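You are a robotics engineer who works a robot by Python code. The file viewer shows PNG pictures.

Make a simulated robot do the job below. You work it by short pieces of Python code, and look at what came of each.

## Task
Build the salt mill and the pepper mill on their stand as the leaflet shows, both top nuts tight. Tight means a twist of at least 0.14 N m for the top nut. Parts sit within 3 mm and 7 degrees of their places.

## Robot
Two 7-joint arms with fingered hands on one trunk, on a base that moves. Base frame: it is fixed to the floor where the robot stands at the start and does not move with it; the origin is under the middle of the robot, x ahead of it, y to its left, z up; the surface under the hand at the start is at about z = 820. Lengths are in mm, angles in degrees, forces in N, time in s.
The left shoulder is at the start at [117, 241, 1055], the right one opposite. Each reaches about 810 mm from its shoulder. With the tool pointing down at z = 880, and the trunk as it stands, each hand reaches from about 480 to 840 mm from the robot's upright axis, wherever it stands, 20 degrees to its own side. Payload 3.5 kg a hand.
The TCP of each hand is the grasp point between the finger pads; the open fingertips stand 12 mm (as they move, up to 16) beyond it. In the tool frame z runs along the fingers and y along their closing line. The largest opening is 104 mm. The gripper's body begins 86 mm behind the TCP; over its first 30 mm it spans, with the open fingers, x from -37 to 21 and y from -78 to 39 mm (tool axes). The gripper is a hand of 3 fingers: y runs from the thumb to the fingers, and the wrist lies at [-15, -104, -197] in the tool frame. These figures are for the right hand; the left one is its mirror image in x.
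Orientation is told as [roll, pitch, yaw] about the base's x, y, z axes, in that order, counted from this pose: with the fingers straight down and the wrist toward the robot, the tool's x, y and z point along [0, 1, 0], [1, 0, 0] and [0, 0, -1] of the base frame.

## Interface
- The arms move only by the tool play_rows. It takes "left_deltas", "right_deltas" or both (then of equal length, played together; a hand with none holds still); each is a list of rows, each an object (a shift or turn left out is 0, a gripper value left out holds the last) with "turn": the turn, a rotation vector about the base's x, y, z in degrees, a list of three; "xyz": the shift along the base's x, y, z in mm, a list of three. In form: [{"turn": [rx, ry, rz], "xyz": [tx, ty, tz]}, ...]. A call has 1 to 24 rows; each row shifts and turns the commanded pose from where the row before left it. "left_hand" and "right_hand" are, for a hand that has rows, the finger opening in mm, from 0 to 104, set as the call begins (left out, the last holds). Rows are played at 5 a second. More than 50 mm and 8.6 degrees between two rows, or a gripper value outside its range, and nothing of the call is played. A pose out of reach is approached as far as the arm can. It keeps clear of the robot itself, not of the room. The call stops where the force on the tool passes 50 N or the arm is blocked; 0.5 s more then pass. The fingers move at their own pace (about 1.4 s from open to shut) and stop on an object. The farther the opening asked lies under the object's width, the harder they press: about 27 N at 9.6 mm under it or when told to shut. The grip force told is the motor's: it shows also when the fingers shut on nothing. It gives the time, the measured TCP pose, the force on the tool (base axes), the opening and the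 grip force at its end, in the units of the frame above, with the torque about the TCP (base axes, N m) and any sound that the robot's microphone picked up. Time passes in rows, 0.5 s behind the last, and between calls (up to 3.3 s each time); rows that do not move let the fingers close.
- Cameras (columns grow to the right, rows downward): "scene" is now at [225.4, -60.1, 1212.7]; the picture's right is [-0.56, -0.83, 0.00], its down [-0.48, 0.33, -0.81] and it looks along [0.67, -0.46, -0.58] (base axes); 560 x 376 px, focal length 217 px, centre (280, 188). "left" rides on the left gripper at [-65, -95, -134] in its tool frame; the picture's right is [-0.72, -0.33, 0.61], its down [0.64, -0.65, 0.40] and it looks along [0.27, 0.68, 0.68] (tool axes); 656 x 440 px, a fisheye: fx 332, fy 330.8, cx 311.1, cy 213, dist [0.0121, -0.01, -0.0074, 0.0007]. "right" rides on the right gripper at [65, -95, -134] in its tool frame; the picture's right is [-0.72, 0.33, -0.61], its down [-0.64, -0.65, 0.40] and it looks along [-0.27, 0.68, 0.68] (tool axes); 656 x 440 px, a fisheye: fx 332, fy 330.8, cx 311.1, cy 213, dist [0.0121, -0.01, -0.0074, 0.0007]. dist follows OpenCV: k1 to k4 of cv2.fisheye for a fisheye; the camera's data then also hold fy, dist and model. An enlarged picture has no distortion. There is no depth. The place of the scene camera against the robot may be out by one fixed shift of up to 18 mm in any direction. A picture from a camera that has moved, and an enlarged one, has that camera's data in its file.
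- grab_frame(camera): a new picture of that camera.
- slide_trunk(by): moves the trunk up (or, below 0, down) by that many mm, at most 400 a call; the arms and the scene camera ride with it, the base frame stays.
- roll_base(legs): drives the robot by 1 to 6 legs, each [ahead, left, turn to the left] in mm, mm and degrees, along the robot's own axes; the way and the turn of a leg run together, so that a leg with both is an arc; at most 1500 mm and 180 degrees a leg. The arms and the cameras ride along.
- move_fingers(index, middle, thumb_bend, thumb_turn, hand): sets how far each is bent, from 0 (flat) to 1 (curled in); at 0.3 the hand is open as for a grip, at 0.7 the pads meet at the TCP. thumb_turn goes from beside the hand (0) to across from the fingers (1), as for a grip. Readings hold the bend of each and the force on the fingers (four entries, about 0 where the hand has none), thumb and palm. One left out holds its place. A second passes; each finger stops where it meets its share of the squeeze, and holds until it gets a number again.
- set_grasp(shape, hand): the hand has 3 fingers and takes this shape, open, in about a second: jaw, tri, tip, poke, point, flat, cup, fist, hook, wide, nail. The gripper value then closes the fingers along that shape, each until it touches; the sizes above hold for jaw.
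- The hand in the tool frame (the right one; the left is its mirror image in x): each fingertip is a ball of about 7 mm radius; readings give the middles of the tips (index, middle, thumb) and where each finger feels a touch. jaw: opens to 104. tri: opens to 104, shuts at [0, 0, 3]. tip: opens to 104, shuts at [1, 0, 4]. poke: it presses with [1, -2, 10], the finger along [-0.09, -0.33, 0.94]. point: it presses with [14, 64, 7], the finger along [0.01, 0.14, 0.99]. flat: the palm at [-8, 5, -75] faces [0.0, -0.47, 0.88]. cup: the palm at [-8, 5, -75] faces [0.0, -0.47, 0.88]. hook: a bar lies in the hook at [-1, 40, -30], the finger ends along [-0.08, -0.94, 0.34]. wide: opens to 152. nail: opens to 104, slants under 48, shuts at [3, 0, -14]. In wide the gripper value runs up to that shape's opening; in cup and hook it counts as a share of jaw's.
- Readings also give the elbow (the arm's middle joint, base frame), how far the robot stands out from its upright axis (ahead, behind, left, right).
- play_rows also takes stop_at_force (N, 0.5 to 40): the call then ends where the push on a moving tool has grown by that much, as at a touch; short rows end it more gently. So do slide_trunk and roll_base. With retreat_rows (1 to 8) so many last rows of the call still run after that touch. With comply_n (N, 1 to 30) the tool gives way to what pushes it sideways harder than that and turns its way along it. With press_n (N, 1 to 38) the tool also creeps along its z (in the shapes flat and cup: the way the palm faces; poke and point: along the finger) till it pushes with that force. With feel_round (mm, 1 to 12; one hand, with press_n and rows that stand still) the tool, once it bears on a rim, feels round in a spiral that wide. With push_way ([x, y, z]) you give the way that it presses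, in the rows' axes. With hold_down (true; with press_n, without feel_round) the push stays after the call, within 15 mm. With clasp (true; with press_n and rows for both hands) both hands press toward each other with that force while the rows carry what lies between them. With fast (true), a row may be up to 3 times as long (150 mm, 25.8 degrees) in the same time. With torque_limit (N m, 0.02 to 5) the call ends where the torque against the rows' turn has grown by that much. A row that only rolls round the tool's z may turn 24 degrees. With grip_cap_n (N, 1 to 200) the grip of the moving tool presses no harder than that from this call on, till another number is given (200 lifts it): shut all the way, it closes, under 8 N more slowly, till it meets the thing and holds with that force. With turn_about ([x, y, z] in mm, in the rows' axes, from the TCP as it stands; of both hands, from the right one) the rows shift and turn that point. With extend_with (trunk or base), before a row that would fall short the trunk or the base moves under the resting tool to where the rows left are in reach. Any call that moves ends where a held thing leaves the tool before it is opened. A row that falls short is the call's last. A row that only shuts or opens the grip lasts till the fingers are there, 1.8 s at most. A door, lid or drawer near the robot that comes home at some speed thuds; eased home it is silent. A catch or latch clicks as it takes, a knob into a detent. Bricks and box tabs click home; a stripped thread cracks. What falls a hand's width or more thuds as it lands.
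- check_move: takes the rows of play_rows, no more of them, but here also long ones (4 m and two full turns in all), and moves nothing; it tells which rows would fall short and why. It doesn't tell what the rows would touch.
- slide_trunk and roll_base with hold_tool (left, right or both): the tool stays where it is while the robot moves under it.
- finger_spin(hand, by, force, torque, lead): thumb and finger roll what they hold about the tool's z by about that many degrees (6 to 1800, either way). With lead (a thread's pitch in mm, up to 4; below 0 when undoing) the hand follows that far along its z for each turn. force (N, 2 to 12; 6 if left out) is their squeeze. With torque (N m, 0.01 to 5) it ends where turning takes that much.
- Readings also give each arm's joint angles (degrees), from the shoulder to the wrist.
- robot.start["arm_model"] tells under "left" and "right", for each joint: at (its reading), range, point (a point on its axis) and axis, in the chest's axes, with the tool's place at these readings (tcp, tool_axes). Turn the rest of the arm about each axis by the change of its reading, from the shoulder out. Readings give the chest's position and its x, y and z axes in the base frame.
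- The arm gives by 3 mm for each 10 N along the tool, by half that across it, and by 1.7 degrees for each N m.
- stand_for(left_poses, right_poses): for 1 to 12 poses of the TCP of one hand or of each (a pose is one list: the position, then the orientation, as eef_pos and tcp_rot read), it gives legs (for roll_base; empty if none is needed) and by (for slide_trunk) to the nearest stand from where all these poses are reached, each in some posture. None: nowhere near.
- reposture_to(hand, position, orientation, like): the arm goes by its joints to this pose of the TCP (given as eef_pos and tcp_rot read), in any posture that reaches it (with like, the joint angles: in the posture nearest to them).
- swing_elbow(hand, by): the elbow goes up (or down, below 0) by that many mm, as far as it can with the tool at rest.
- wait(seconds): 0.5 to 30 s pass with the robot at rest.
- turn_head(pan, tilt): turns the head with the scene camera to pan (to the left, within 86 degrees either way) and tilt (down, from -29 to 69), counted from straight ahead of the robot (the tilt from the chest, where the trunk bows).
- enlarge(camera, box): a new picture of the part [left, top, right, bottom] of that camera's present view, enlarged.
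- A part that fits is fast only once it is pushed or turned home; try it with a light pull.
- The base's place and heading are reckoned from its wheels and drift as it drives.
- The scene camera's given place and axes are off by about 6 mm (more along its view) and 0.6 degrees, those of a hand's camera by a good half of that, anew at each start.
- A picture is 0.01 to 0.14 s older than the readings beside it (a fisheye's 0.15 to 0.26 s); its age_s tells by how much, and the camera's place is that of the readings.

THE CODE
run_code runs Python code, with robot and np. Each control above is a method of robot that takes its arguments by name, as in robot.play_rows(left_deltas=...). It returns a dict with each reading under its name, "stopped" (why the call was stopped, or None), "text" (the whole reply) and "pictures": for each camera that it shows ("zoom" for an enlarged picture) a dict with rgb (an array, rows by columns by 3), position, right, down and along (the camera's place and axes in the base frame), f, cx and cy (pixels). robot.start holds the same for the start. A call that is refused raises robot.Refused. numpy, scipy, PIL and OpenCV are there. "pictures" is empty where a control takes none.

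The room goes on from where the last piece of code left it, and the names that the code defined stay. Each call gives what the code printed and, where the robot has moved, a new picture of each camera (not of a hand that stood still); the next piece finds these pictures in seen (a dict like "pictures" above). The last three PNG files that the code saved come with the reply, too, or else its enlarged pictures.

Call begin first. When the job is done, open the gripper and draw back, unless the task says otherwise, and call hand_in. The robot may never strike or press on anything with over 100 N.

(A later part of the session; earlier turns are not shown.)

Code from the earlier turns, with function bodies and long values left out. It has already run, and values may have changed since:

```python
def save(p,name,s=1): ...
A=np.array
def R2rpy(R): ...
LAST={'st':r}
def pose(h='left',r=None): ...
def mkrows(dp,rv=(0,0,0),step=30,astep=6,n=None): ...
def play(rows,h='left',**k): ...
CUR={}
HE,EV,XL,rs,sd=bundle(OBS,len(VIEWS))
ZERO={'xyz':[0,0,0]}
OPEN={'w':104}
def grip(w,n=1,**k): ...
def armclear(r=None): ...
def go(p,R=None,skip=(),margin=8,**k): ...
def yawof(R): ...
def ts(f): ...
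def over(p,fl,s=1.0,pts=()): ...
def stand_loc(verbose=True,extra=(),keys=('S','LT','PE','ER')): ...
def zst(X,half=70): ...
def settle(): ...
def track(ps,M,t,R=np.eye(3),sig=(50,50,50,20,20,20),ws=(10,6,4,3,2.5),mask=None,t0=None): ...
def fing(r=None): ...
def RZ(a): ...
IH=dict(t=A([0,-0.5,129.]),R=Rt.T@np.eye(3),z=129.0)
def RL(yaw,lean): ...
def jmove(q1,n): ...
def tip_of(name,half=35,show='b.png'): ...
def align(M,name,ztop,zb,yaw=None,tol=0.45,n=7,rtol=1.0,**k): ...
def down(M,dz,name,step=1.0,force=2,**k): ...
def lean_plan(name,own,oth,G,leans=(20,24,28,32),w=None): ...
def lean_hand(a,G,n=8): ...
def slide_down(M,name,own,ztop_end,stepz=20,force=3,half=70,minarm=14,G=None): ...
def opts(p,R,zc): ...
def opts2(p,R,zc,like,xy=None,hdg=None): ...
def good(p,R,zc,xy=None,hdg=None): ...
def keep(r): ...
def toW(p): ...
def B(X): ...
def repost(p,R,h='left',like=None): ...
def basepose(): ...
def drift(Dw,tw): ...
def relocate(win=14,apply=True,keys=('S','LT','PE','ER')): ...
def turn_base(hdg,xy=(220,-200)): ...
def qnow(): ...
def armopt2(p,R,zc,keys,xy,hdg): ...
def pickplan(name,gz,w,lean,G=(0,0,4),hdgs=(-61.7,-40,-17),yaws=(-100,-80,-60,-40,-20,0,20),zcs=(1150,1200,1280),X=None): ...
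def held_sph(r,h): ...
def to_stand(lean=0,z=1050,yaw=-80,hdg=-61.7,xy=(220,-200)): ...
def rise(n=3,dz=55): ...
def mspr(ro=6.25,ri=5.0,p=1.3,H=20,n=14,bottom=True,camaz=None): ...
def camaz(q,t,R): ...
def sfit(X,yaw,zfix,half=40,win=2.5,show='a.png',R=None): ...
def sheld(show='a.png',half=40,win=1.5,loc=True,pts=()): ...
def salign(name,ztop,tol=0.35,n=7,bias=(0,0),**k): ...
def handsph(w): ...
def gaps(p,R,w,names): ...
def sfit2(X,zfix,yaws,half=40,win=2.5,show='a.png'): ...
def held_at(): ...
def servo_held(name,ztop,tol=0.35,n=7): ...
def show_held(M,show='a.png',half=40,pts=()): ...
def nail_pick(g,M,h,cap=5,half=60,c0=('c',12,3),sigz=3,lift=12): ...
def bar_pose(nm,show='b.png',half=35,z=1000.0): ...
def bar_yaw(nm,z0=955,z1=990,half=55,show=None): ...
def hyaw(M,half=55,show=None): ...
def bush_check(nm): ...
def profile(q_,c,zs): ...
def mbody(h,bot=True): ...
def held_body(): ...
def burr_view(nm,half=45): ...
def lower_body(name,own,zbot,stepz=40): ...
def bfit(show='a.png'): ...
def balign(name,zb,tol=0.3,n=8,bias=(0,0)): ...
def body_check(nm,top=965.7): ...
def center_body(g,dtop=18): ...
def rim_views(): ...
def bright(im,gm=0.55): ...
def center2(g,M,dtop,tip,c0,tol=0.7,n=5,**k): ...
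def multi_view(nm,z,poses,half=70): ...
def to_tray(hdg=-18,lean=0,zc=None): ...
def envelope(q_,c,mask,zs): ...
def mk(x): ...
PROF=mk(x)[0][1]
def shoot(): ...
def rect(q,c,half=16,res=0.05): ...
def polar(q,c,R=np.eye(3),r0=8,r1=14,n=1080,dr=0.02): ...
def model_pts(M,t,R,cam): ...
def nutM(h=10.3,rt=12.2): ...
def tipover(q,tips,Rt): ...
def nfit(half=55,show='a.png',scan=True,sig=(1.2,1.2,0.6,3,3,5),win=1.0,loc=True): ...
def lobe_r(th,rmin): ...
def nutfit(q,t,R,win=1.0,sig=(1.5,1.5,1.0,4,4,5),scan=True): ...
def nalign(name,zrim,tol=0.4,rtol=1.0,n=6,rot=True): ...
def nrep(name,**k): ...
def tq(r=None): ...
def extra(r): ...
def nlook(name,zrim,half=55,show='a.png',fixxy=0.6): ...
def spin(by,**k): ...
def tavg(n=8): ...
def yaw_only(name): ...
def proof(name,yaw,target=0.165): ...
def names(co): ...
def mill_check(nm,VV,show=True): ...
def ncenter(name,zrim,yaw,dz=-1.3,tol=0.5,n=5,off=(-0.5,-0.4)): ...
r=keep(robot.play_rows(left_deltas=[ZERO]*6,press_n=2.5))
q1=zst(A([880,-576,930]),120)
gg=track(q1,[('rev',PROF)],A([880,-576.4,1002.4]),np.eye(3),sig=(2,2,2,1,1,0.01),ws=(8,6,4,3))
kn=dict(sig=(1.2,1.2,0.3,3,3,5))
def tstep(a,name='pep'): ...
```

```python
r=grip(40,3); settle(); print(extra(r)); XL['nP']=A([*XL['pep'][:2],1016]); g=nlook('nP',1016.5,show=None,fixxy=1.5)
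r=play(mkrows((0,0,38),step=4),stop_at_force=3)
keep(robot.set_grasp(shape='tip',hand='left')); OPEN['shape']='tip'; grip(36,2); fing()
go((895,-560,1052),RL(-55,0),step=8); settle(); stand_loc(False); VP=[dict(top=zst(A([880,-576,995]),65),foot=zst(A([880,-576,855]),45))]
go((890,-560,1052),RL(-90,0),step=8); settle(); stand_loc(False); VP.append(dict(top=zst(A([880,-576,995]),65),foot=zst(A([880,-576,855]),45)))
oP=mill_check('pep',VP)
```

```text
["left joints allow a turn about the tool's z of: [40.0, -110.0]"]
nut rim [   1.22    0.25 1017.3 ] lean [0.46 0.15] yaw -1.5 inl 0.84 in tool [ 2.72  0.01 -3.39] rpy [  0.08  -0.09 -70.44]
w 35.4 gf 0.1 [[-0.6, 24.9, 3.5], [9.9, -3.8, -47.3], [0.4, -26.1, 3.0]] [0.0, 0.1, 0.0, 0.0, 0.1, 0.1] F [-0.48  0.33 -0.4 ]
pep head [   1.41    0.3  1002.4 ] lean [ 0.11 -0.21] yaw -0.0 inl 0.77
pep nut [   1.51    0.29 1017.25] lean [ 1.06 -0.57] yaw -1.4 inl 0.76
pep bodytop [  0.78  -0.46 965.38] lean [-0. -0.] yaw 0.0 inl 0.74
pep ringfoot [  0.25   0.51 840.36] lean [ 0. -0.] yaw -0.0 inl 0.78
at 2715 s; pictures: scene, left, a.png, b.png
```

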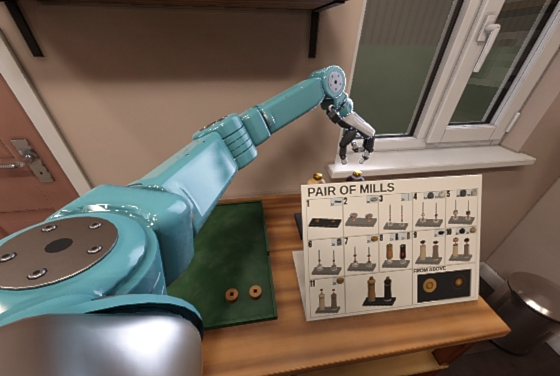

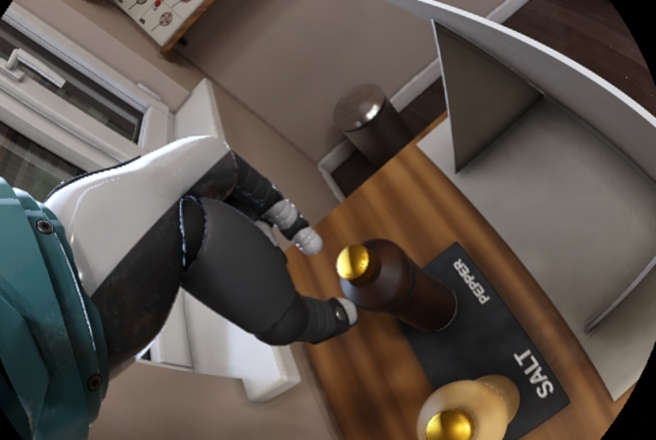

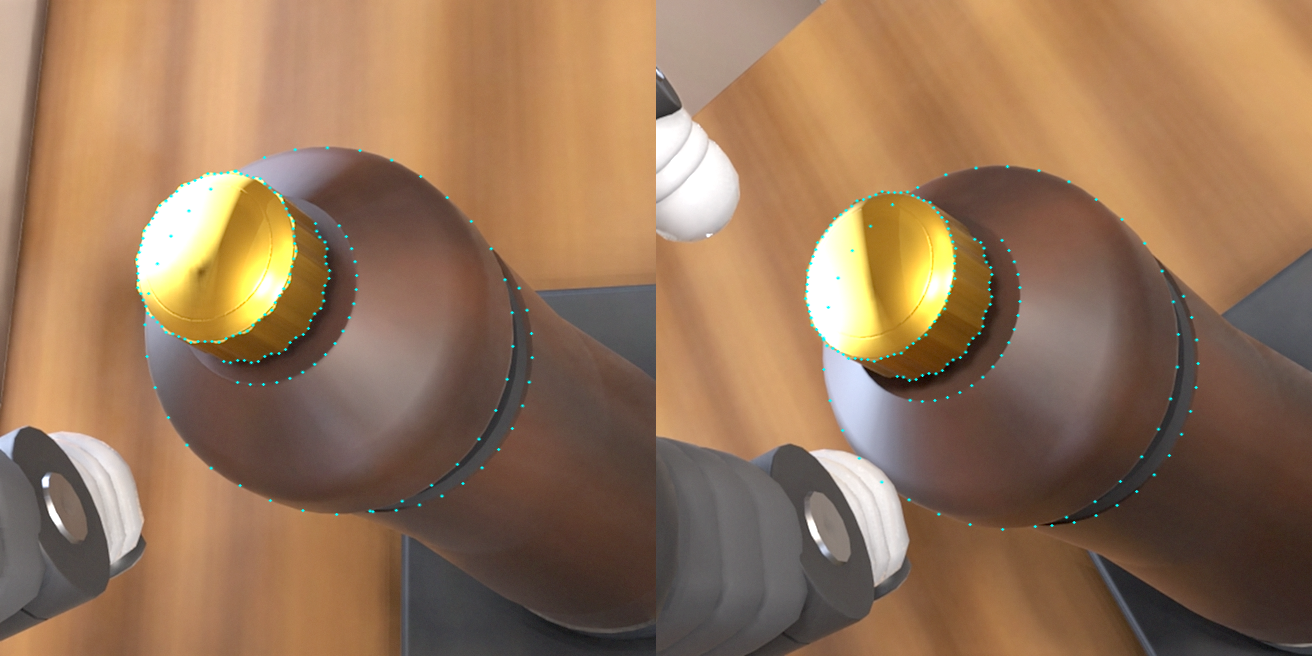

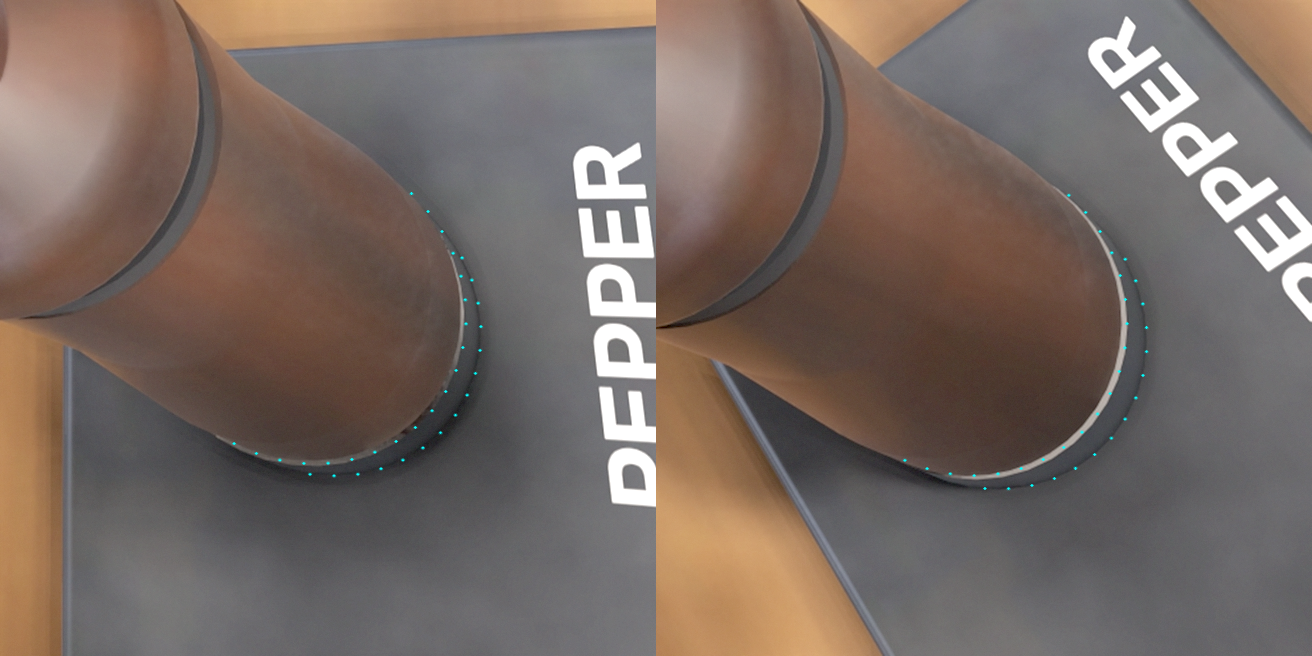

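```python
XL['nP']=A([*oP['nut']['t'][:2],1016]); go((881,-576,1050),RL(-55,0),step=8)
ncenter('nP',1040,-55,n=2,off=(-1.1,-0.5)); ncenter('nP',1016.8,-55,dz=-1.5,n=7,tol=0.45,off=(-1.1,-0.5)); g=nlook('nP',1016.8); fing(); print(armclear())
```

```text
tcp err [-1.29  1.17 12.79] rot [ 0.18 -0.01 -0.22]
  tcp err [-0.36 -0.96 -0.32] rot [ 0.12  0.05 -0.2 ]
  tcp err [-0.26 -0.87 23.08] rot [ 0.11  0.06 -0.2 ]
  tcp err [-0.99  0.8   0.39] rot [ 0.08  0.   -0.21]
  tcp err [ 0.08 -0.31  0.39] rot [ 0.13 -0.05 -0.16]
nut rim [   0.34   -0.2  1016.9 ] lean [ 0.46 -0.18] yaw -1.2 inl 0.82 in tool [-0.82 -0.44 -1.2 ] rpy [ -0.11  -0.08 -54.84]
w 35.4 gf 0.0 [[-0.6, 24.9, 3.5], [9.9, -3.8, -47.3], [0.4, -26.1, 3.0]] [0.0, 0.0, 0.0, 0.0, 0.1, 0.0] F [0.34 0.7  0.5 ]
(np.float64(62.56769328208626), 'leaf')
at 2725 s; pictures: scene, left, a.png
```

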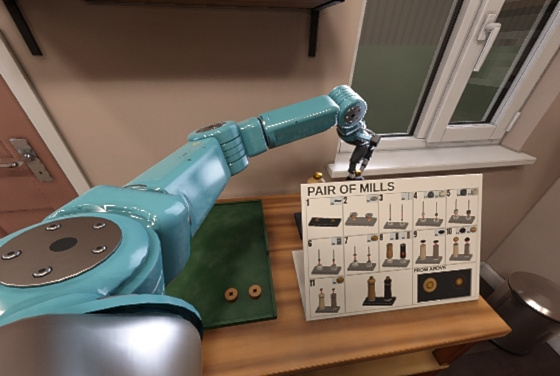

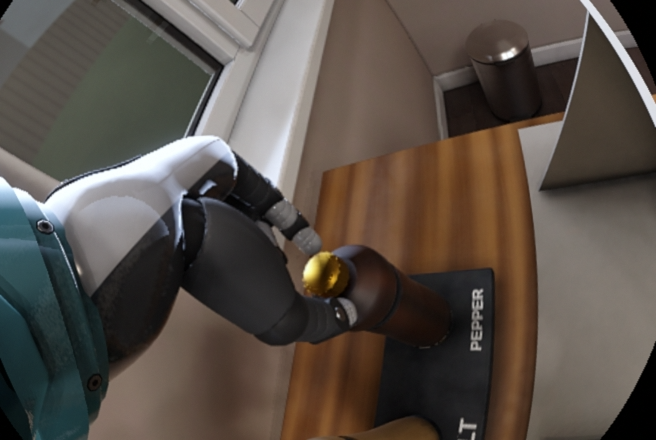

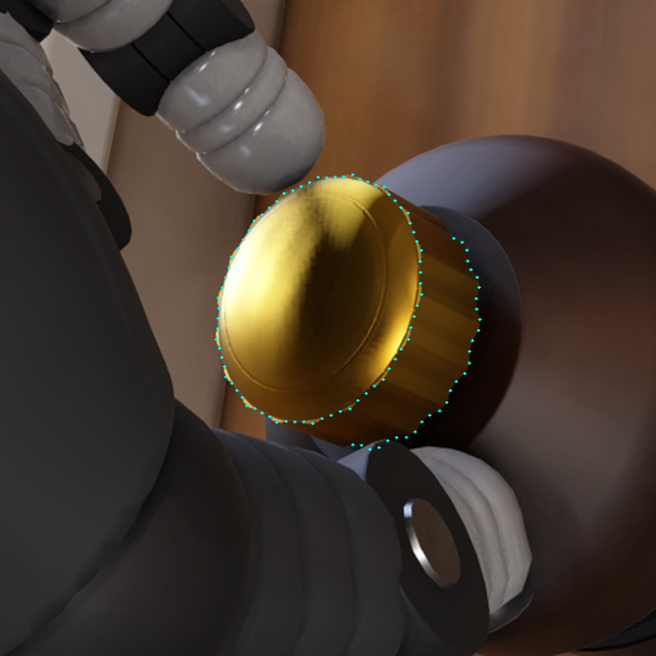

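```python
r=grip(0,1,grip_cap_n=10); settle(); settle(); fing(); print(LAST['st']['left_touch'])
g=nlook('nP',1016.8,show=None,fixxy=1.5); IH.update(t=CUR['Rt'].T@(g['t']-CUR['pt']),R=CUR['Rt'].T@g['R'])
e=g['t']-A([*XL['pep'][:2],0]); e[2]=0; print(e)
play(mkrows(-e*0.9+A([0,0,-0.3]),step=0.6),stop_at_force=4); settle(); g=nrep('pep',show=None,**kn)
for cap in (18,26):
    grip(0,1,grip_cap_n=cap)
    for k in range(6):
        r=settle()
        if r['left_gripper_force']>cap-1.5: break
    fing(); print(LAST['st']['left_touch']); g=nrep('pep',**kn)
    if abs(IH['t'][0]+0.8)>1.5: break
T0=tavg(4); fing()
```

```text
w 19.1 gf 9.8 [[-0.1, 14.3, 3.6], [9.1, -3.1, -58.7], [0.4, -18.9, 2.9]] [9.1, 0.0, 0.1, 0.0, 9.0, 0.1] F [ 1.22 -0.76 -1.2 ]
[[-0.8, 9.9, 4.4], None, [-0.2, -13.6, 3.6]]
nut rim [  -0.9     0.61 1016.77] lean [ 0.12 -0.09] yaw -1.8 inl 0.58 in tool [-1.49 -1.91 -1.63] rpy [ -0.11  -0.06 -54.81]
[0.61 0.9  0.  ]
bottom [   0.62    0.91 1002.77] lean [ 0.19 -0.14] yaw -1.7 inl 0.57 F [-0.57 -0.92  0.2 ] ih [-1.45 -1.86 -1.62] TCP [ 882.73 -576.17 1015.14]
w 16.8 gf 17.6 [[-4.0, 14.4, 3.8], [8.9, -1.2, -59.5], [-0.1, -18.6, 3.1]] [16.9, 0.0, 0.0, 0.0, 16.7, 0.0] F [ 0.56  0.69 -0.4 ]
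[[-3.5, 11.2, 4.3], None, [-0.5, -13.3, 3.4]]
bottom [  -1.19   -0.53 1002.88] lean [0.99 0.29] yaw -4.2 inl 0.52 F [ 0.56  0.69 -0.4 ] ih [-3.65 -1.54 -1.95] TCP [ 882.73 -575.98 1014.93]
Tz 0.050 +- 0.022 Txy [-0.03 -0.02] F [0.63 0.26 0.17]
w 16.5 gf 17.8 [[-4.0, 14.4, 3.8], [8.9, -1.2, -59.5], [-3.2, -17.8, 3.4]] [17.5, 0.0, 0.1, 0.0, 17.2, 0.0] F [-0.32  0.95 -0.2 ]
at 2733 s; pictures: scene, left, a.png
```

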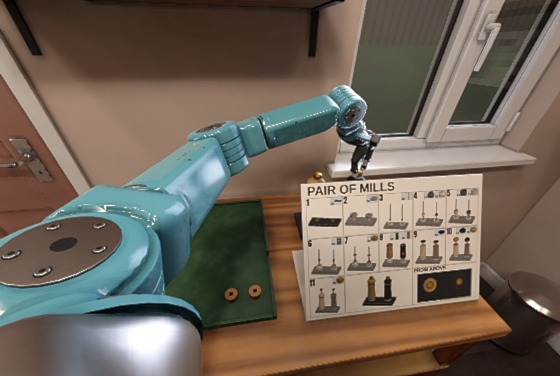

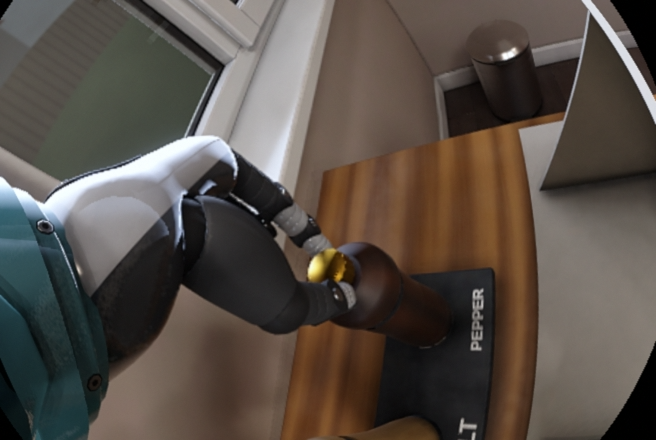

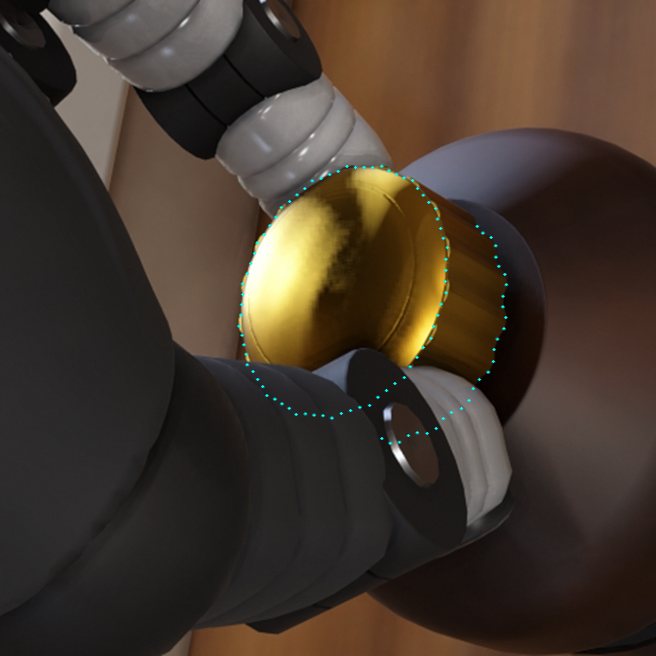

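```python
for k in range(3):
    r=keep(robot.wait(seconds=1.5)); fing(); print(r['left_touch'],r['left_bend']); g=nrep('pep',show='a.png' if k==2 else None,**kn)
```

```text
w 16.5 gf 17.8 [[-4.0, 14.4, 3.8], [8.9, -1.2, -59.5], [-3.2, -17.8, 3.4]] [17.4, 0.0, 0.1, 0.1, 17.3, 0.1] F [ 0.8  -0.08  0.1 ]
[[-3.9, 10.7, 3.8], None, [-3.7, -13.3, 2.9]] [0.64, 1.0, 0.62, 1.0]
bottom [  -2.15   -1.06 1003.13] lean [ 0.85 -0.14] yaw -2.9 inl 0.54 F [ 0.8  -0.08  0.1 ] ih [-4.7  -1.53 -2.15] TCP [ 882.6  -576.   1014.99]
w 17.4 gf 17.9 [[-4.0, 14.4, 3.8], [8.9, -1.2, -59.5], [-4.2, -17.7, 3.1]] [17.8, 0.0, 0.1, 0.0, 17.6, 0.0] F [ 0.69 -0.56 -0.3 ]
[[-5.5, 10.7, 3.8], None, [-4.5, -11.9, 3.2]] [0.64, 1.0, 0.62, 0.99]
bottom [  -2.44   -1.44 1003.18] lean [0.62 0.19] yaw -2.5 inl 0.55 F [ 0.69 -0.56 -0.3 ] ih [-5.14 -1.48 -2.26] TCP [ 882.58 -576.02 1014.93]
w 17.4 gf 17.8 [[-4.0, 14.4, 3.8], [8.9, -1.2, -59.5], [-4.2, -17.7, 3.1]] [17.7, 0.0, 0.0, 0.0, 17.5, 0.0] F [ 0.24  0.44 -0.6 ]
[[-5.3, 10.8, 3.7], None, [-4.2, -13.1, 3.7]] [0.64, 1.0, 0.62, 0.99]
bottom [  -2.41   -1.56 1003.44] lean [ 0.74 -0.05] yaw -2.6 inl 0.51 F [ 0.24  0.44 -0.6 ] ih [-5.13 -1.38 -2.24] TCP [ 882.58 -576.12 1015.21]
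at 2737 s; pictures: scene, a.png
```

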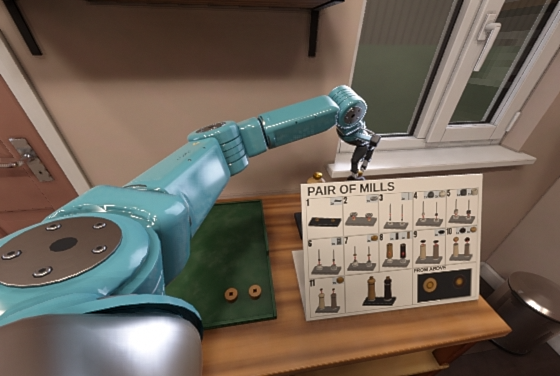

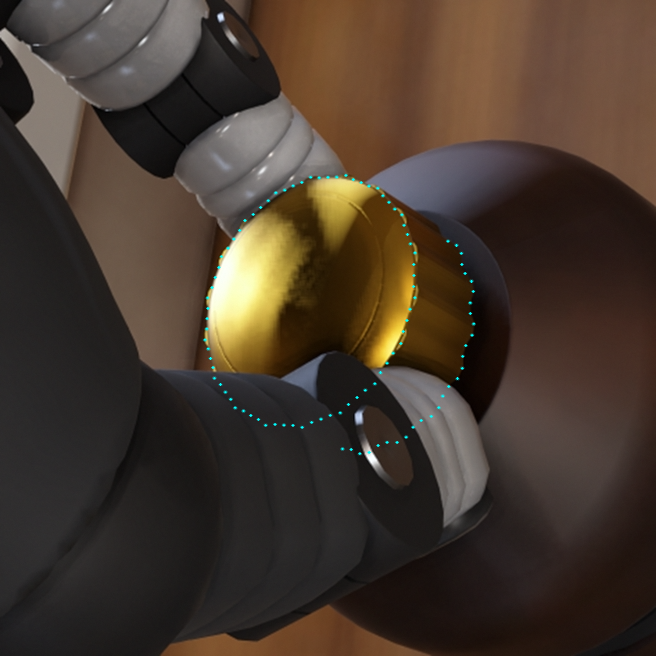

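```python
def recentre(g,tol=0.8,n=3):
    for it in range(n):
        e=g['t']-A([*XL['pep'][:2],0]); e[2]=0
        if np.linalg.norm(e)<tol: break
        dz=min(0,1015.0-CUR['pt'][2])
        play(mkrows(-e*0.9+A([0,0,dz]),step=0.6),stop_at_force=4); settle(); g=nrep('pep',show=None,**kn)
    return g
g=recentre(g,n=2)
for k in range(2):
    r=keep(robot.wait(seconds=1.5)); fing(); print(r['left_touch']); g=nrep('pep',show='a.png' if k==1 else None,**kn)
```

```text
bottom [  -0.3     0.07 1003.49] lean [ 1.51 -0.29] yaw -12.3 inl 0.47 F [-0.12  0.5  -0.8 ] ih [-3.9  -1.46 -2.34] TCP [ 883.9  -575.32 1015.14]
w 15.8 gf 18.1 [[0.5, 14.5, 4.0], [8.9, -1.2, -59.5], [-1.2, -17.0, 2.6]] [18.1, 0.0, 0.0, 0.0, 18.2, 0.0] F [-0.94 -0.1   0.2 ]
[[-0.5, 11.3, 4.0], None, [-1.9, -13.5, 3.5]]
bottom [   1.14    0.82 1003.15] lean [ 2.06 -0.02] yaw -19.6 inl 0.51 F [-0.94 -0.1   0.2 ] ih [-2.09 -1.43 -2.39] TCP [ 883.98 -575.52 1014.75]
w 16.6 gf 18.4 [[0.5, 14.5, 4.0], [8.9, -1.2, -59.5], [1.3, -17.6, 2.9]] [17.6, 0.0, 0.0, 0.0, 17.5, 0.0] F [-0.44  0.24  0.4 ]
[[-1.5, 10.5, 3.9], None, [0.8, -13.3, 2.3]]
bottom [   1.64    1.21 1003.  ] lean [2.19 0.71] yaw -22.3 inl 0.51 F [-0.44  0.24  0.4 ] ih [-1.31 -1.62 -2.32] TCP [ 883.99 -575.56 1014.67]
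at 2742 s; pictures: scene, a.png
```

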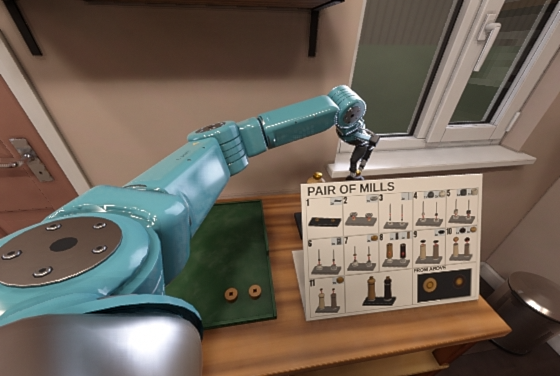

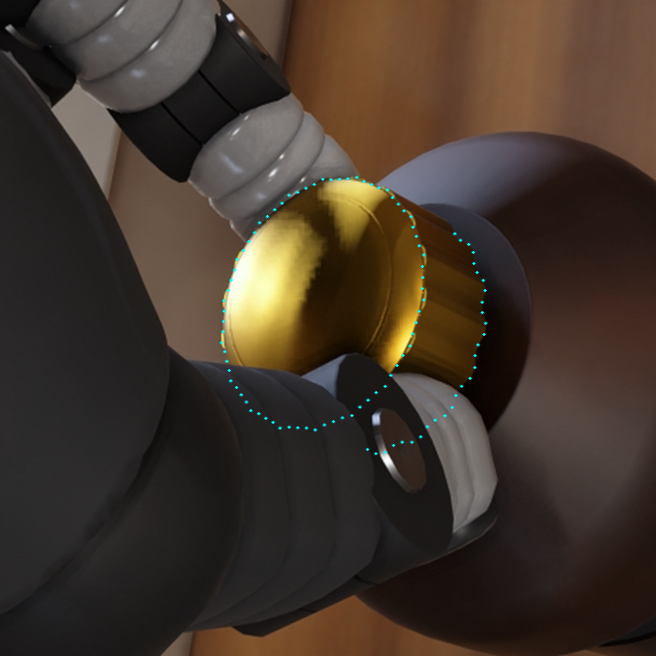

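```python
def state(g):
    st=LAST['st']; tc=st['left_touch']; ok=tc[0] is not None and tc[2] is not None
    xm=(tc[0][0]+tc[2][0])/2 if ok else 99; tp=st['left_fingertips']; xt=(tp[0][0]+tp[2][0])/2
    off=np.linalg.norm((g['t']-XL['pep'])[:2]); print('    touch mid x %.1f tips mid x %.1f nut x %.1f off-axis %.1f gf %.1f'%(xm,xt,IH['t'][0],off,st['left_gripper_force']))
    return ok and abs(IH['t'][0]-xt)<3.2 and off<4.5 and g['inl']>0.3
g=nrep('pep',show=None,**kn); g=recentre(g,n=1)
grip(0,1,grip_cap_n=26)
for k in range(6):
    r=settle()
    if r['left_gripper_force']>24: break
g=nrep('pep',show=None,**kn); ok=state(g); T=tavg(3); Ts=[]
if ok and LAST['st']['left_gripper_force']>24:
    for k in range(12):
        T,g=tstep(2.5 if T>0.1 else 3.5); Ts.append(round(T,3)); ok=state(g)
        if not ok or T>0.195 or LAST['st']['left_gripper_force']<22: break
        if len(Ts)>=4 and T>0.1 and max(Ts[-2:])<max(Ts[:-2])+0.003: print('plateau'); break
    if ok: T=tavg(10)
print(Ts,ok,T); fing()
r=grip(38,3); settle(); print(extra(r)); g=nlook('pep',1016.7,fixxy=2)
```

```text
bottom [   1.75    1.19 1002.94] lean [2.   0.22] yaw -22.6 inl 0.49 F [-0.44  0.24  0.4 ] ih [-1.33 -1.47 -2.27] TCP [ 883.99 -575.56 1014.67]
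bottom [  -0.51    0.7  1003.34] lean [1.38 0.52] yaw -23.1 inl 0.49 F [ 0.31 -0.19  1.  ] ih [-1.32 -1.53 -2.25] TCP [ 881.6  -576.05 1015.09]
bottom [  -0.51    0.15 1003.35] lean [1.19 0.67] yaw -23.7 inl 0.54 F [-0.05 -0.13  0.3 ] ih [-1.66 -1.18 -2.27] TCP [ 881.63 -576.07 1015.08]
    touch mid x -0.7 tips mid x -0.6 nut x -1.7 off-axis 0.4 gf 26.4
Tz 0.040 +- 0.020 Txy [-0.02 -0.02] F [ 0.54 -0.23  0.03]
None [] [  0.    -0.4  -83.21] w 15.6 gf 26.6 [24.2, 0.0, 0.0, 0.0, 24.4, 0.0]
Tz 0.067 +- 0.006 Txy [-0.01 -0.01] F [-0.14  0.06  0.25]
bottom [  -0.37   -0.18 1003.72] lean [1.42 0.45] yaw -23.9 inl 0.48 F [-0.17 -0.84 -0.7 ] ih [-2.48 -1.37 -2.3 ] TCP [ 882.62 -576.31 1015.42]
    touch mid x -1.2 tips mid x -1.4 nut x -2.5 off-axis 0.1 gf 25.4
None [] [ -0.3   -0.2  -86.61] w 15.5 gf 26.4 [24.9, 0.0, 0.0, 0.0, 25.0, 0.0]
Tz 0.070 +- 0.015 Txy [-0.04 -0.02] F [0.61 0.11 0.3 ]
bottom [  -2.12   -0.54 1003.64] lean [1.54 0.45] yaw -23.6 inl 0.53 F [1.45 0.44 0.2 ] ih [-4.47 -1.92 -2.36] TCP [ 882.91 -576.38 1015.25]
    touch mid x -1.2 tips mid x 0.2 nut x -4.5 off-axis 1.8 gf 20.7
[np.float64(0.067), np.float64(0.07)] False 0.06999999999999999
w 14.6 gf 20.7 [[-0.7, 13.7, 4.2], [8.9, -1.2, -59.5], [1.1, -17.5, 3.4]] [23.6, 0.1, 0.1, 0.0, 23.8, 0.0] F [1.45 0.44 0.2 ]
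["left joints allow a turn about the tool's z of: [50.0, -100.0]"]
nut rim [  -0.23   -0.56 1016.79] lean [-0.26 -0.28] yaw -1.4 inl 0.77 in tool [-2.95 -0.97 -1.47] rpy [ -0.33  -0.04 -61.75]
at 2758 s; pictures: scene, left, a.png
```

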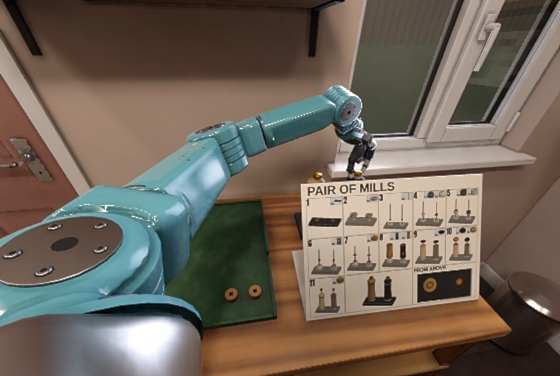

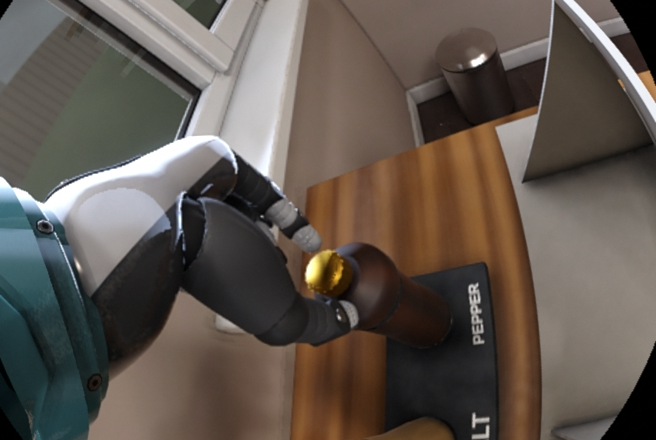

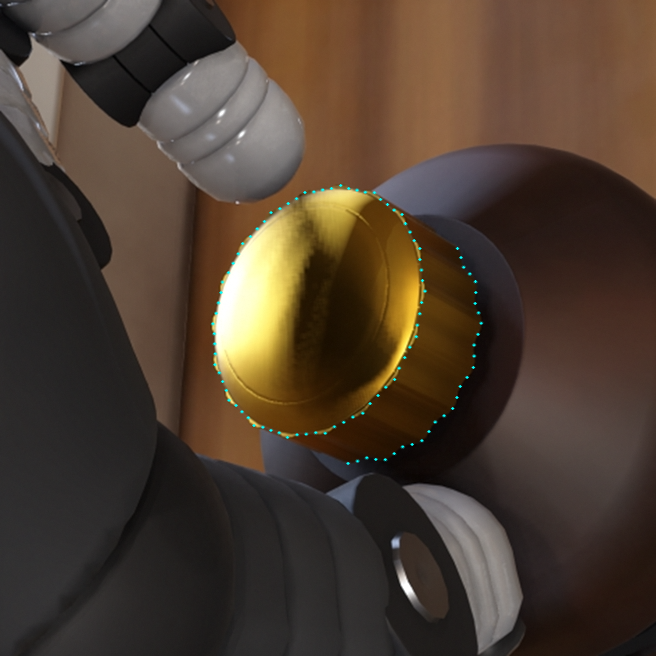

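```python
def tq_(n=4):
    return np.mean([keep(robot.wait(seconds=0.5))['left_ft_torque'][2] for k in range(n)])
def delta():
    tp=LAST['st']['left_fingertips']; return IH['t'][0]-(tp[0][0]+tp[2][0])/2
def attempt(yaw,target=0.195,cap=26,offx=-0.4,maxdeg=30):
    g=nlook('pep',1016.7,fixxy=2,show=None); XL['nP']=A([*g['t'][:2],1016])
    ncenter('nP',1016.7,yaw,dz=-1.5,n=6,tol=0.45,off=(offx,-0.5)); g=nlook('nP',1016.7,show=None); y0=yawof(g['R']); print(armclear())
    IH.update(t=CUR['Rt'].T@(g['t']-CUR['pt']),R=CUR['Rt'].T@g['R'])
    grip(0,1,grip_cap_n=cap)
    for k in range(3):
        r=settle()
        if r['left_gripper_force']>cap-2: break
    fing(); g=nfit(show=None,win=2.0,**kn); print('closed: nut x %.1f delta %.1f'%(IH['t'][0],delta()),r['left_touch']); log=[]; T=0; tot=0
    if r['left_gripper_force']>cap-3 and abs(delta())<2.0:
        while tot<maxdeg:
            a=3.0 if T<0.13 else 2.0; tot+=a
            r=keep(robot.play_rows(left_deltas=mkrows((0,0,0),(0,0,-a),n=3),torque_limit=0.15)); T=(r['left_ft_torque'][2]+3*tq_(3))/4
            g=nfit(show=None,win=2.0,**kn); st=LAST['st']; tp=st['left_fingertips']; off=np.linalg.norm((g['t']-XL['pep'])[:2])
            print('turned %.0f T %.3f nut yaw %.1f x %.1f tips %.1f %.1f delta %.1f off %.1f gf %.1f w %.1f Fz %.1f'%(tot,T,yawof(g['R']),IH['t'][0],tp[0][0],tp[2][0],delta(),off,st['left_gripper_force'],st['left_grip_width'],st['left_force'][2]),r['stopped'],[l for l in extra(r) if 'allow' not in l]); log.append(T)
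            if abs(delta())>2.4 or off>4 or g['inl']<0.3 or st['left_gripper_force']<cap-4: print('creep'); break
            if T>target:
                T=tq_(8); print('held %.3f'%T)
                if T>target-0.012: break
    r=grip(38,3); settle(); g=nlook('pep',1016.7,fixxy=2); print('nut yaw %.1f -> %.1f'%(y0,yawof(g['R']))); return log
log=attempt(-41)
```

```text
nut rim [  -0.23   -0.56 1016.78] lean [-0.25 -0.35] yaw -1.4 inl 0.77 in tool [-2.94 -0.97 -1.46] rpy [ -0.33  -0.04 -61.75]
  tcp err [2.4  0.56 0.11] rot [ 0.24 -0.23 20.75]
  tcp err [-0.92  0.15 -0.17] rot [0.01 0.01 0.37]
  tcp err [ 0.03 -0.35 -0.1 ] rot [-0.1   0.    0.35]
nut rim [   0.1    -0.08 1016.54] lean [ 1.42 -0.91] yaw -0.9 inl 0.62 in tool [-0.15 -0.62 -1.44] rpy [  0.08   0.07 -41.35]
(np.float64(52.8954154983041), 'leaf')
w 14.8 gf 25.9 [[-0.9, 12.7, 4.6], [7.9, -2.1, -58.4], [-1.3, -17.9, 3.6]] [23.5, 0.0, 0.1, 0.1, 23.0, 0.0] F [-0.13 -0.94 -0.3 ]
closed: nut x 0.7 delta 1.8 [[0.4, 9.9, 4.2], None, [0.5, -14.4, 3.2]]
turned 3 T 0.055 nut yaw -2.8 x 0.6 tips -0.9 -1.3 delta 1.7 off 0.8 gf 26.4 w 14.8 Fz -0.2 None []
turned 6 T 0.035 nut yaw -16.3 x 0.6 tips -2.8 1.0 delta 1.5 off 1.0 gf 0.1 w 11.1 Fz 0.2 None []
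creep
nut rim [   0.12   -0.43 1016.43] lean [ 0.   -0.39] yaw 4.0 inl 0.78 in tool [-0.38 -0.2  -1.6 ] rpy [  0.33  -0.02 -47.28]
nut yaw -0.9 -> 4.0
at 2772 s; pictures: scene, left, a.png
```

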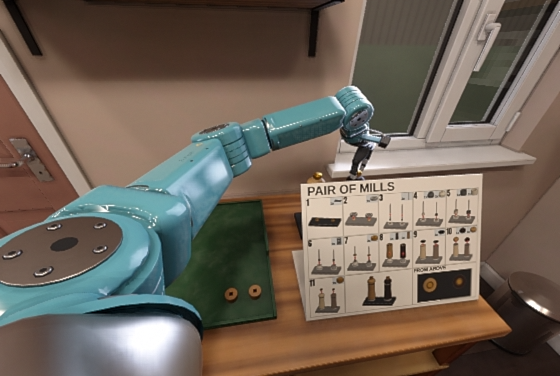

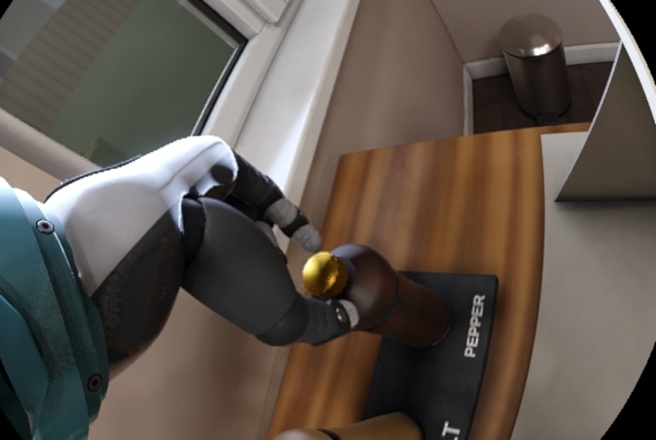

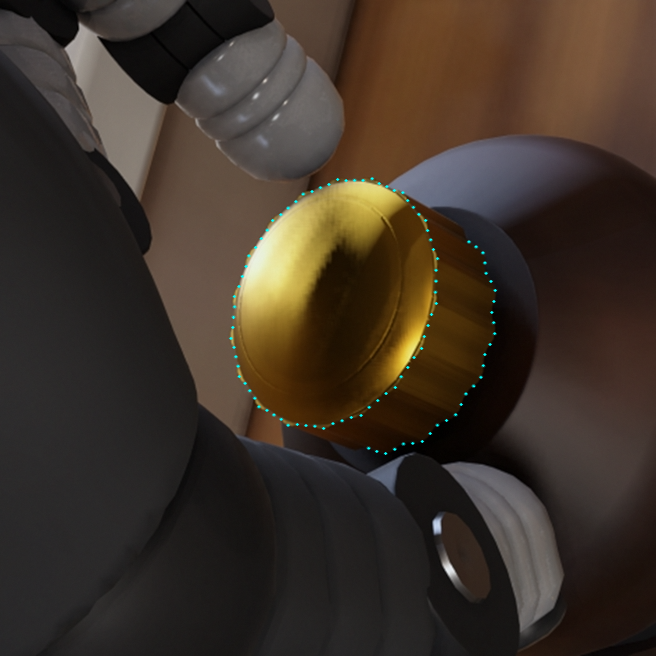

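```python
def mu_test(name,yaw,cap=6):
    g=nlook(name,1016.7,fixxy=2,show=None); XL['nP']=A([*g['t'][:2],1016])
    ncenter('nP',1016.7,yaw,dz=1.0,n=5,tol=0.5,off=(-0.6,-0.5))
    grip(14,1,grip_cap_n=cap)
    for k in range(6):
        r=settle()
        if r['left_gripper_force']>cap*0.9: break
    fing(); print(r['left_touch'])
    for k in range(9):
        r=keep(robot.play_rows(left_deltas=mkrows((0,0,-0.6),n=2)+[ZERO]*4)); ff=r['left_finger forces']; z=pose()[0][2]
        print('z %.1f Fz %.2f'%(z,r['left_mean force'][2]),'N',ff[0],ff[4],'mu %.2f'%(r['left_mean force'][2]/(ff[0]+ff[4])),r['left_touch'])
        if k%2==1 or k>5:
            stand_loc(False); print('    true z %.1f'%CUR['pt'][2])
            if CUR['pt'][2]<1015.0: break
    grip(38,3); settle()
mu_test('pep',-60); g=nlook('pep',1016.7,fixxy=2)
```

```text
nut rim [   0.13   -0.43 1016.42] lean [ 0.01 -0.39] yaw 4.0 inl 0.77 in tool [-0.37 -0.19 -1.58] rpy [  0.33  -0.02 -47.28]
  tcp err [-0.38  0.29 -2.7 ] rot [ -0.18   0.27 -12.74]
  tcp err [0.19 0.13 0.02] rot [ 0.24  0.31 -0.25]
w 23.9 gf 5.9 [[-0.9, 17.0, 4.5], [9.2, -2.5, -58.4], [-0.2, -17.9, 1.6]] [4.3, 0.0, 0.0, 0.1, 4.2, 0.1] F [-0.53  0.2   0.9 ]
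[[0.0, 11.8, 3.8], None, [-0.6, -11.8, 2.6]]
z 1016.4 Fz 0.32 N 4.3 4.4 mu 0.04 [[-0.2, 12.0, 4.1], None, [-0.8, -12.2, 1.7]]
z 1016.9 Fz 1.31 N 4.7 4.7 mu 0.14 [[0.0, 12.4, 3.7], None, [-1.3, -13.1, 1.8]]
    true z 1016.9
z 1016.8 Fz 1.78 N 4.7 4.7 mu 0.19 [[0.0, 12.5, 3.1], None, [-1.2, -12.5, 1.0]]
z 1016.0 Fz 3.17 N 4.7 4.9 mu 0.33 [[0.4, 12.3, 3.5], None, [-1.9, -11.9, 1.8]]
    true z 1016.5
z 1015.6 Fz 3.22 N 5.0 5.0 mu 0.32 [[0.2, 11.6, 3.8], None, [-1.7, -12.1, 1.9]]
z 1015.6 Fz 3.41 N 5.0 4.8 mu 0.35 [[-0.4, 11.6, 3.3], None, [-0.4, -11.9, 2.5]]
    true z 1016.5
z 1015.6 Fz 3.61 N 4.9 5.0 mu 0.36 [[-0.1, 11.4, 4.5], None, [-1.1, -12.6, 1.4]]
    true z 1016.5
z 1015.3 Fz 4.02 N 5.0 5.1 mu 0.40 [[-0.8, 12.1, 4.0], None, [-1.0, -12.0, 1.8]]
    true z 1015.8
z 1014.1 Fz 4.42 N 5.0 5.1 mu 0.44 [[0.3, 11.2, 3.2], None, [-0.7, -11.6, 1.8]]
    true z 1015.0
nut rim [  -0.13    0.11 1017.17] lean [ 0.   -0.21] yaw 5.5 inl 0.77 in tool [-0.6  -0.84 -1.87] rpy [ -0.13   0.1  -59.81]
at 2792 s; pictures: scene, left, a.png
```

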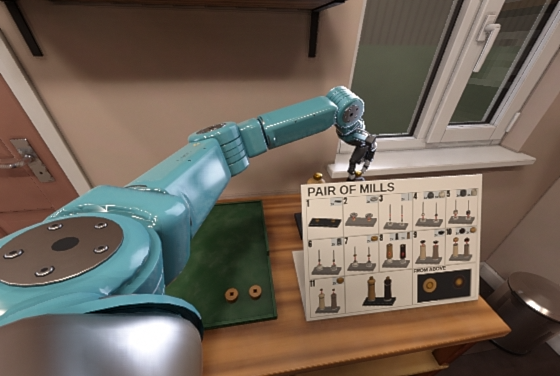

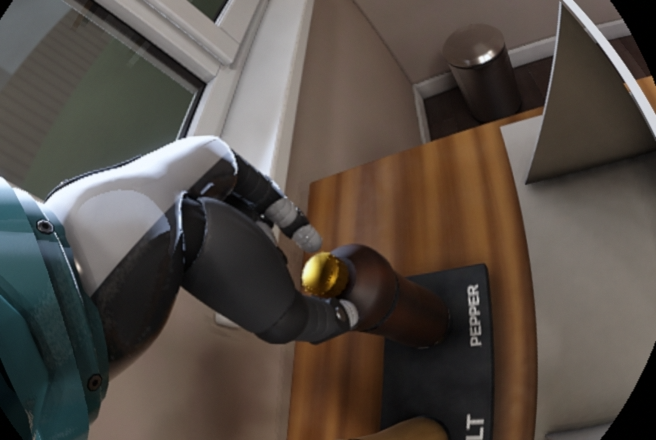

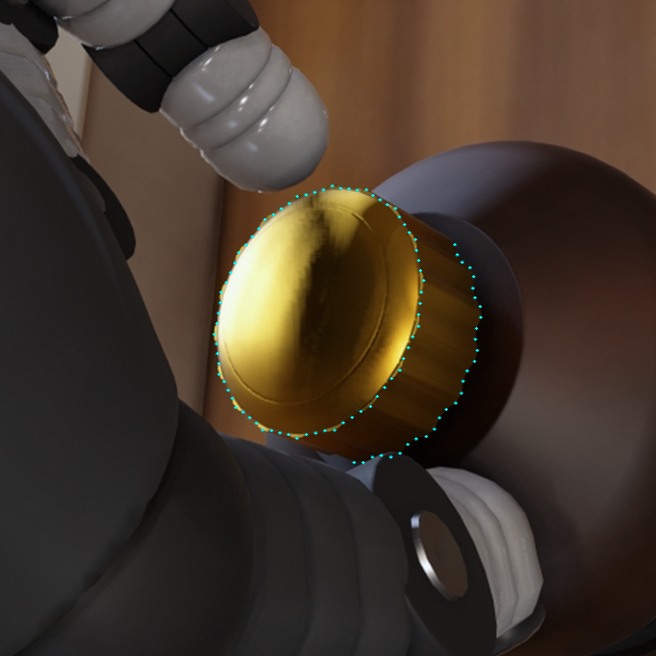

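```python
def scan(yaw,steps,a=3.0,w=18,cap=8):
    g=nlook('pep',1016.7,fixxy=2,show=None); XL['nP']=A([*g['t'][:2],1016])
    ncenter('nP',1016.7,yaw,dz=-1.3,n=5,tol=0.45,off=(-0.5,-0.5)); g=nlook('nP',1016.7,show=None)
    IH.update(t=CUR['Rt'].T@(g['t']-CUR['pt']),R=CUR['Rt'].T@g['R'])
    grip(w,1,grip_cap_n=cap); settle(); settle(); fing(); out=[]
    for k in range(steps):
        r=keep(robot.play_rows(left_deltas=mkrows((0,0,0),(0,0,-a),n=3),torque_limit=0.15)); T=(r['left_ft_torque'][2]+5*tq_(5))/6
        g=nfit(show=None,win=2.0,**kn); st=LAST['st']; tp=st['left_fingertips']; ff=st['left_finger forces']; off=np.linalg.norm((g['t']-XL['pep'])[:2]); ty=R2rpy(CUR['Rt'])[2]; ny=(yawof(g['R'])+10)%20-10
        print('hand %.1f nut %.1f T %.3f N %.1f ratio %.2f x %.1f tips %.1f %.1f sep %.1f delta %.1f off %.1f Fz %.1f inl %.2f'%(ty,ny,T,ff[0],T/(0.012*max(ff[0]+ff[4],1)),IH['t'][0],tp[0][0],tp[2][0],tp[0][1]-tp[2][1],delta(),off,st['left_force'][2],g['inl']))
        out.append((ty,ny,T,ff[0]))
        if abs(delta())>2.8 or off>3.5 or g['inl']<0.35 or ff[0]<2.5: print('creep'); break
    grip(38,3); settle(); g=nlook('pep',1016.7,fixxy=2); return out
sc1=scan(-40,16)
```

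```text
nut rim [  -0.13    0.12 1017.18] lean [ 0.  -0.2] yaw 5.5 inl 0.75 in tool [-0.6  -0.85 -1.88] rpy [ -0.13   0.1  -59.81]
  tcp err [ 0.22 -0.49 -0.13] rot [ 0.   -0.16 19.81]
  tcp err [ 1.55  0.06 -3.63] rot [0.02 0.16 0.23]
  tcp err [-0.04  0.46  0.71] rot [0.03 0.08 0.24]
  tcp err [-0.77  0.07  0.66] rot [-0.01  0.15  0.16]
  tcp err [-0.74 -0.12 -0.49] rot [-0.06  0.16  0.27]
nut rim [   0.4    -0.62 1016.1 ] lean [ 0.29 -0.42] yaw 5.4 inl 0.67 in tool [-0.15  0.7  -1.19] rpy [  0.15  -0.09 -40.27]
w 20.8 gf 7.3 [[-0.8, 16.8, 4.0], [9.6, -3.2, -58.4], [0.7, -18.0, 2.7]] [6.9, 0.0, 0.0, 0.1, 6.9, 0.0] F [-0.4   0.15 -0.3 ]
hand -43.2 nut 5.1 T -0.003 N 3.4 ratio -0.04 x -0.8 tips -0.5 -1.4 sep 34.5 delta 0.1 off 1.0 Fz 0.9 inl 0.41
hand -46.1 nut 0.7 T -0.003 N 3.9 ratio -0.04 x -0.5 tips 0.2 0.8 sep 35.1 delta -1.0 off 0.5 Fz 0.5 inl 0.44
hand -49.1 nut -2.5 T 0.015 N 6.7 ratio 0.09 x -0.5 tips -0.6 0.3 sep 33.3 delta -0.3 off 0.3 Fz -0.4 inl 0.49
hand -52.1 nut -3.0 T 0.018 N 4.7 ratio 0.17 x -0.5 tips 0.0 0.4 sep 33.6 delta -0.7 off 0.7 Fz -0.4 inl 0.53
hand -55.1 nut -2.8 T 0.042 N 3.3 ratio 0.53 x -0.7 tips 0.0 0.5 sep 34.3 delta -0.9 off 1.0 Fz 0.5 inl 0.52
hand -58.1 nut -3.0 T 0.035 N 2.9 ratio 0.49 x -0.3 tips 0.0 -0.2 sep 34.9 delta -0.2 off 0.9 Fz 0.7 inl 0.52
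hand -61.2 nut -2.3 T 0.013 N 3.4 ratio 0.16 x 0.8 tips 0.3 -0.2 sep 34.2 delta 0.8 off 1.6 Fz 0.5 inl 0.52
hand -64.2 nut -2.6 T 0.007 N 3.2 ratio 0.08 x 1.0 tips 0.3 -0.2 sep 34.2 delta 1.0 off 1.6 Fz -0.1 inl 0.53
hand -67.0 nut -3.0 T 0.022 N 3.0 ratio 0.29 x 1.5 tips 0.3 -0.2 sep 34.2 delta 1.4 off 1.7 Fz -0.3 inl 0.50
hand -69.9 nut -3.4 T 0.008 N 3.1 ratio 0.11 x 2.0 tips 0.3 -0.2 sep 34.2 delta 2.0 off 1.9 Fz 2.0 inl 0.51
hand -72.9 nut -1.9 T 0.018 N 2.4 ratio 0.30 x 4.0 tips -0.8 0.3 sep 33.8 delta 4.2 off 3.5 Fz -1.4 inl 0.51
creep
nut rim [   2.26    0.57 1017.09] lean [ 0.66 -2.14] yaw 0.7 inl 0.43 in tool [ 2.96 -0.14 -1.04] rpy [  0.24  -0.33 -72.93]
at 2845 s; pictures: scene, left, a.png
```

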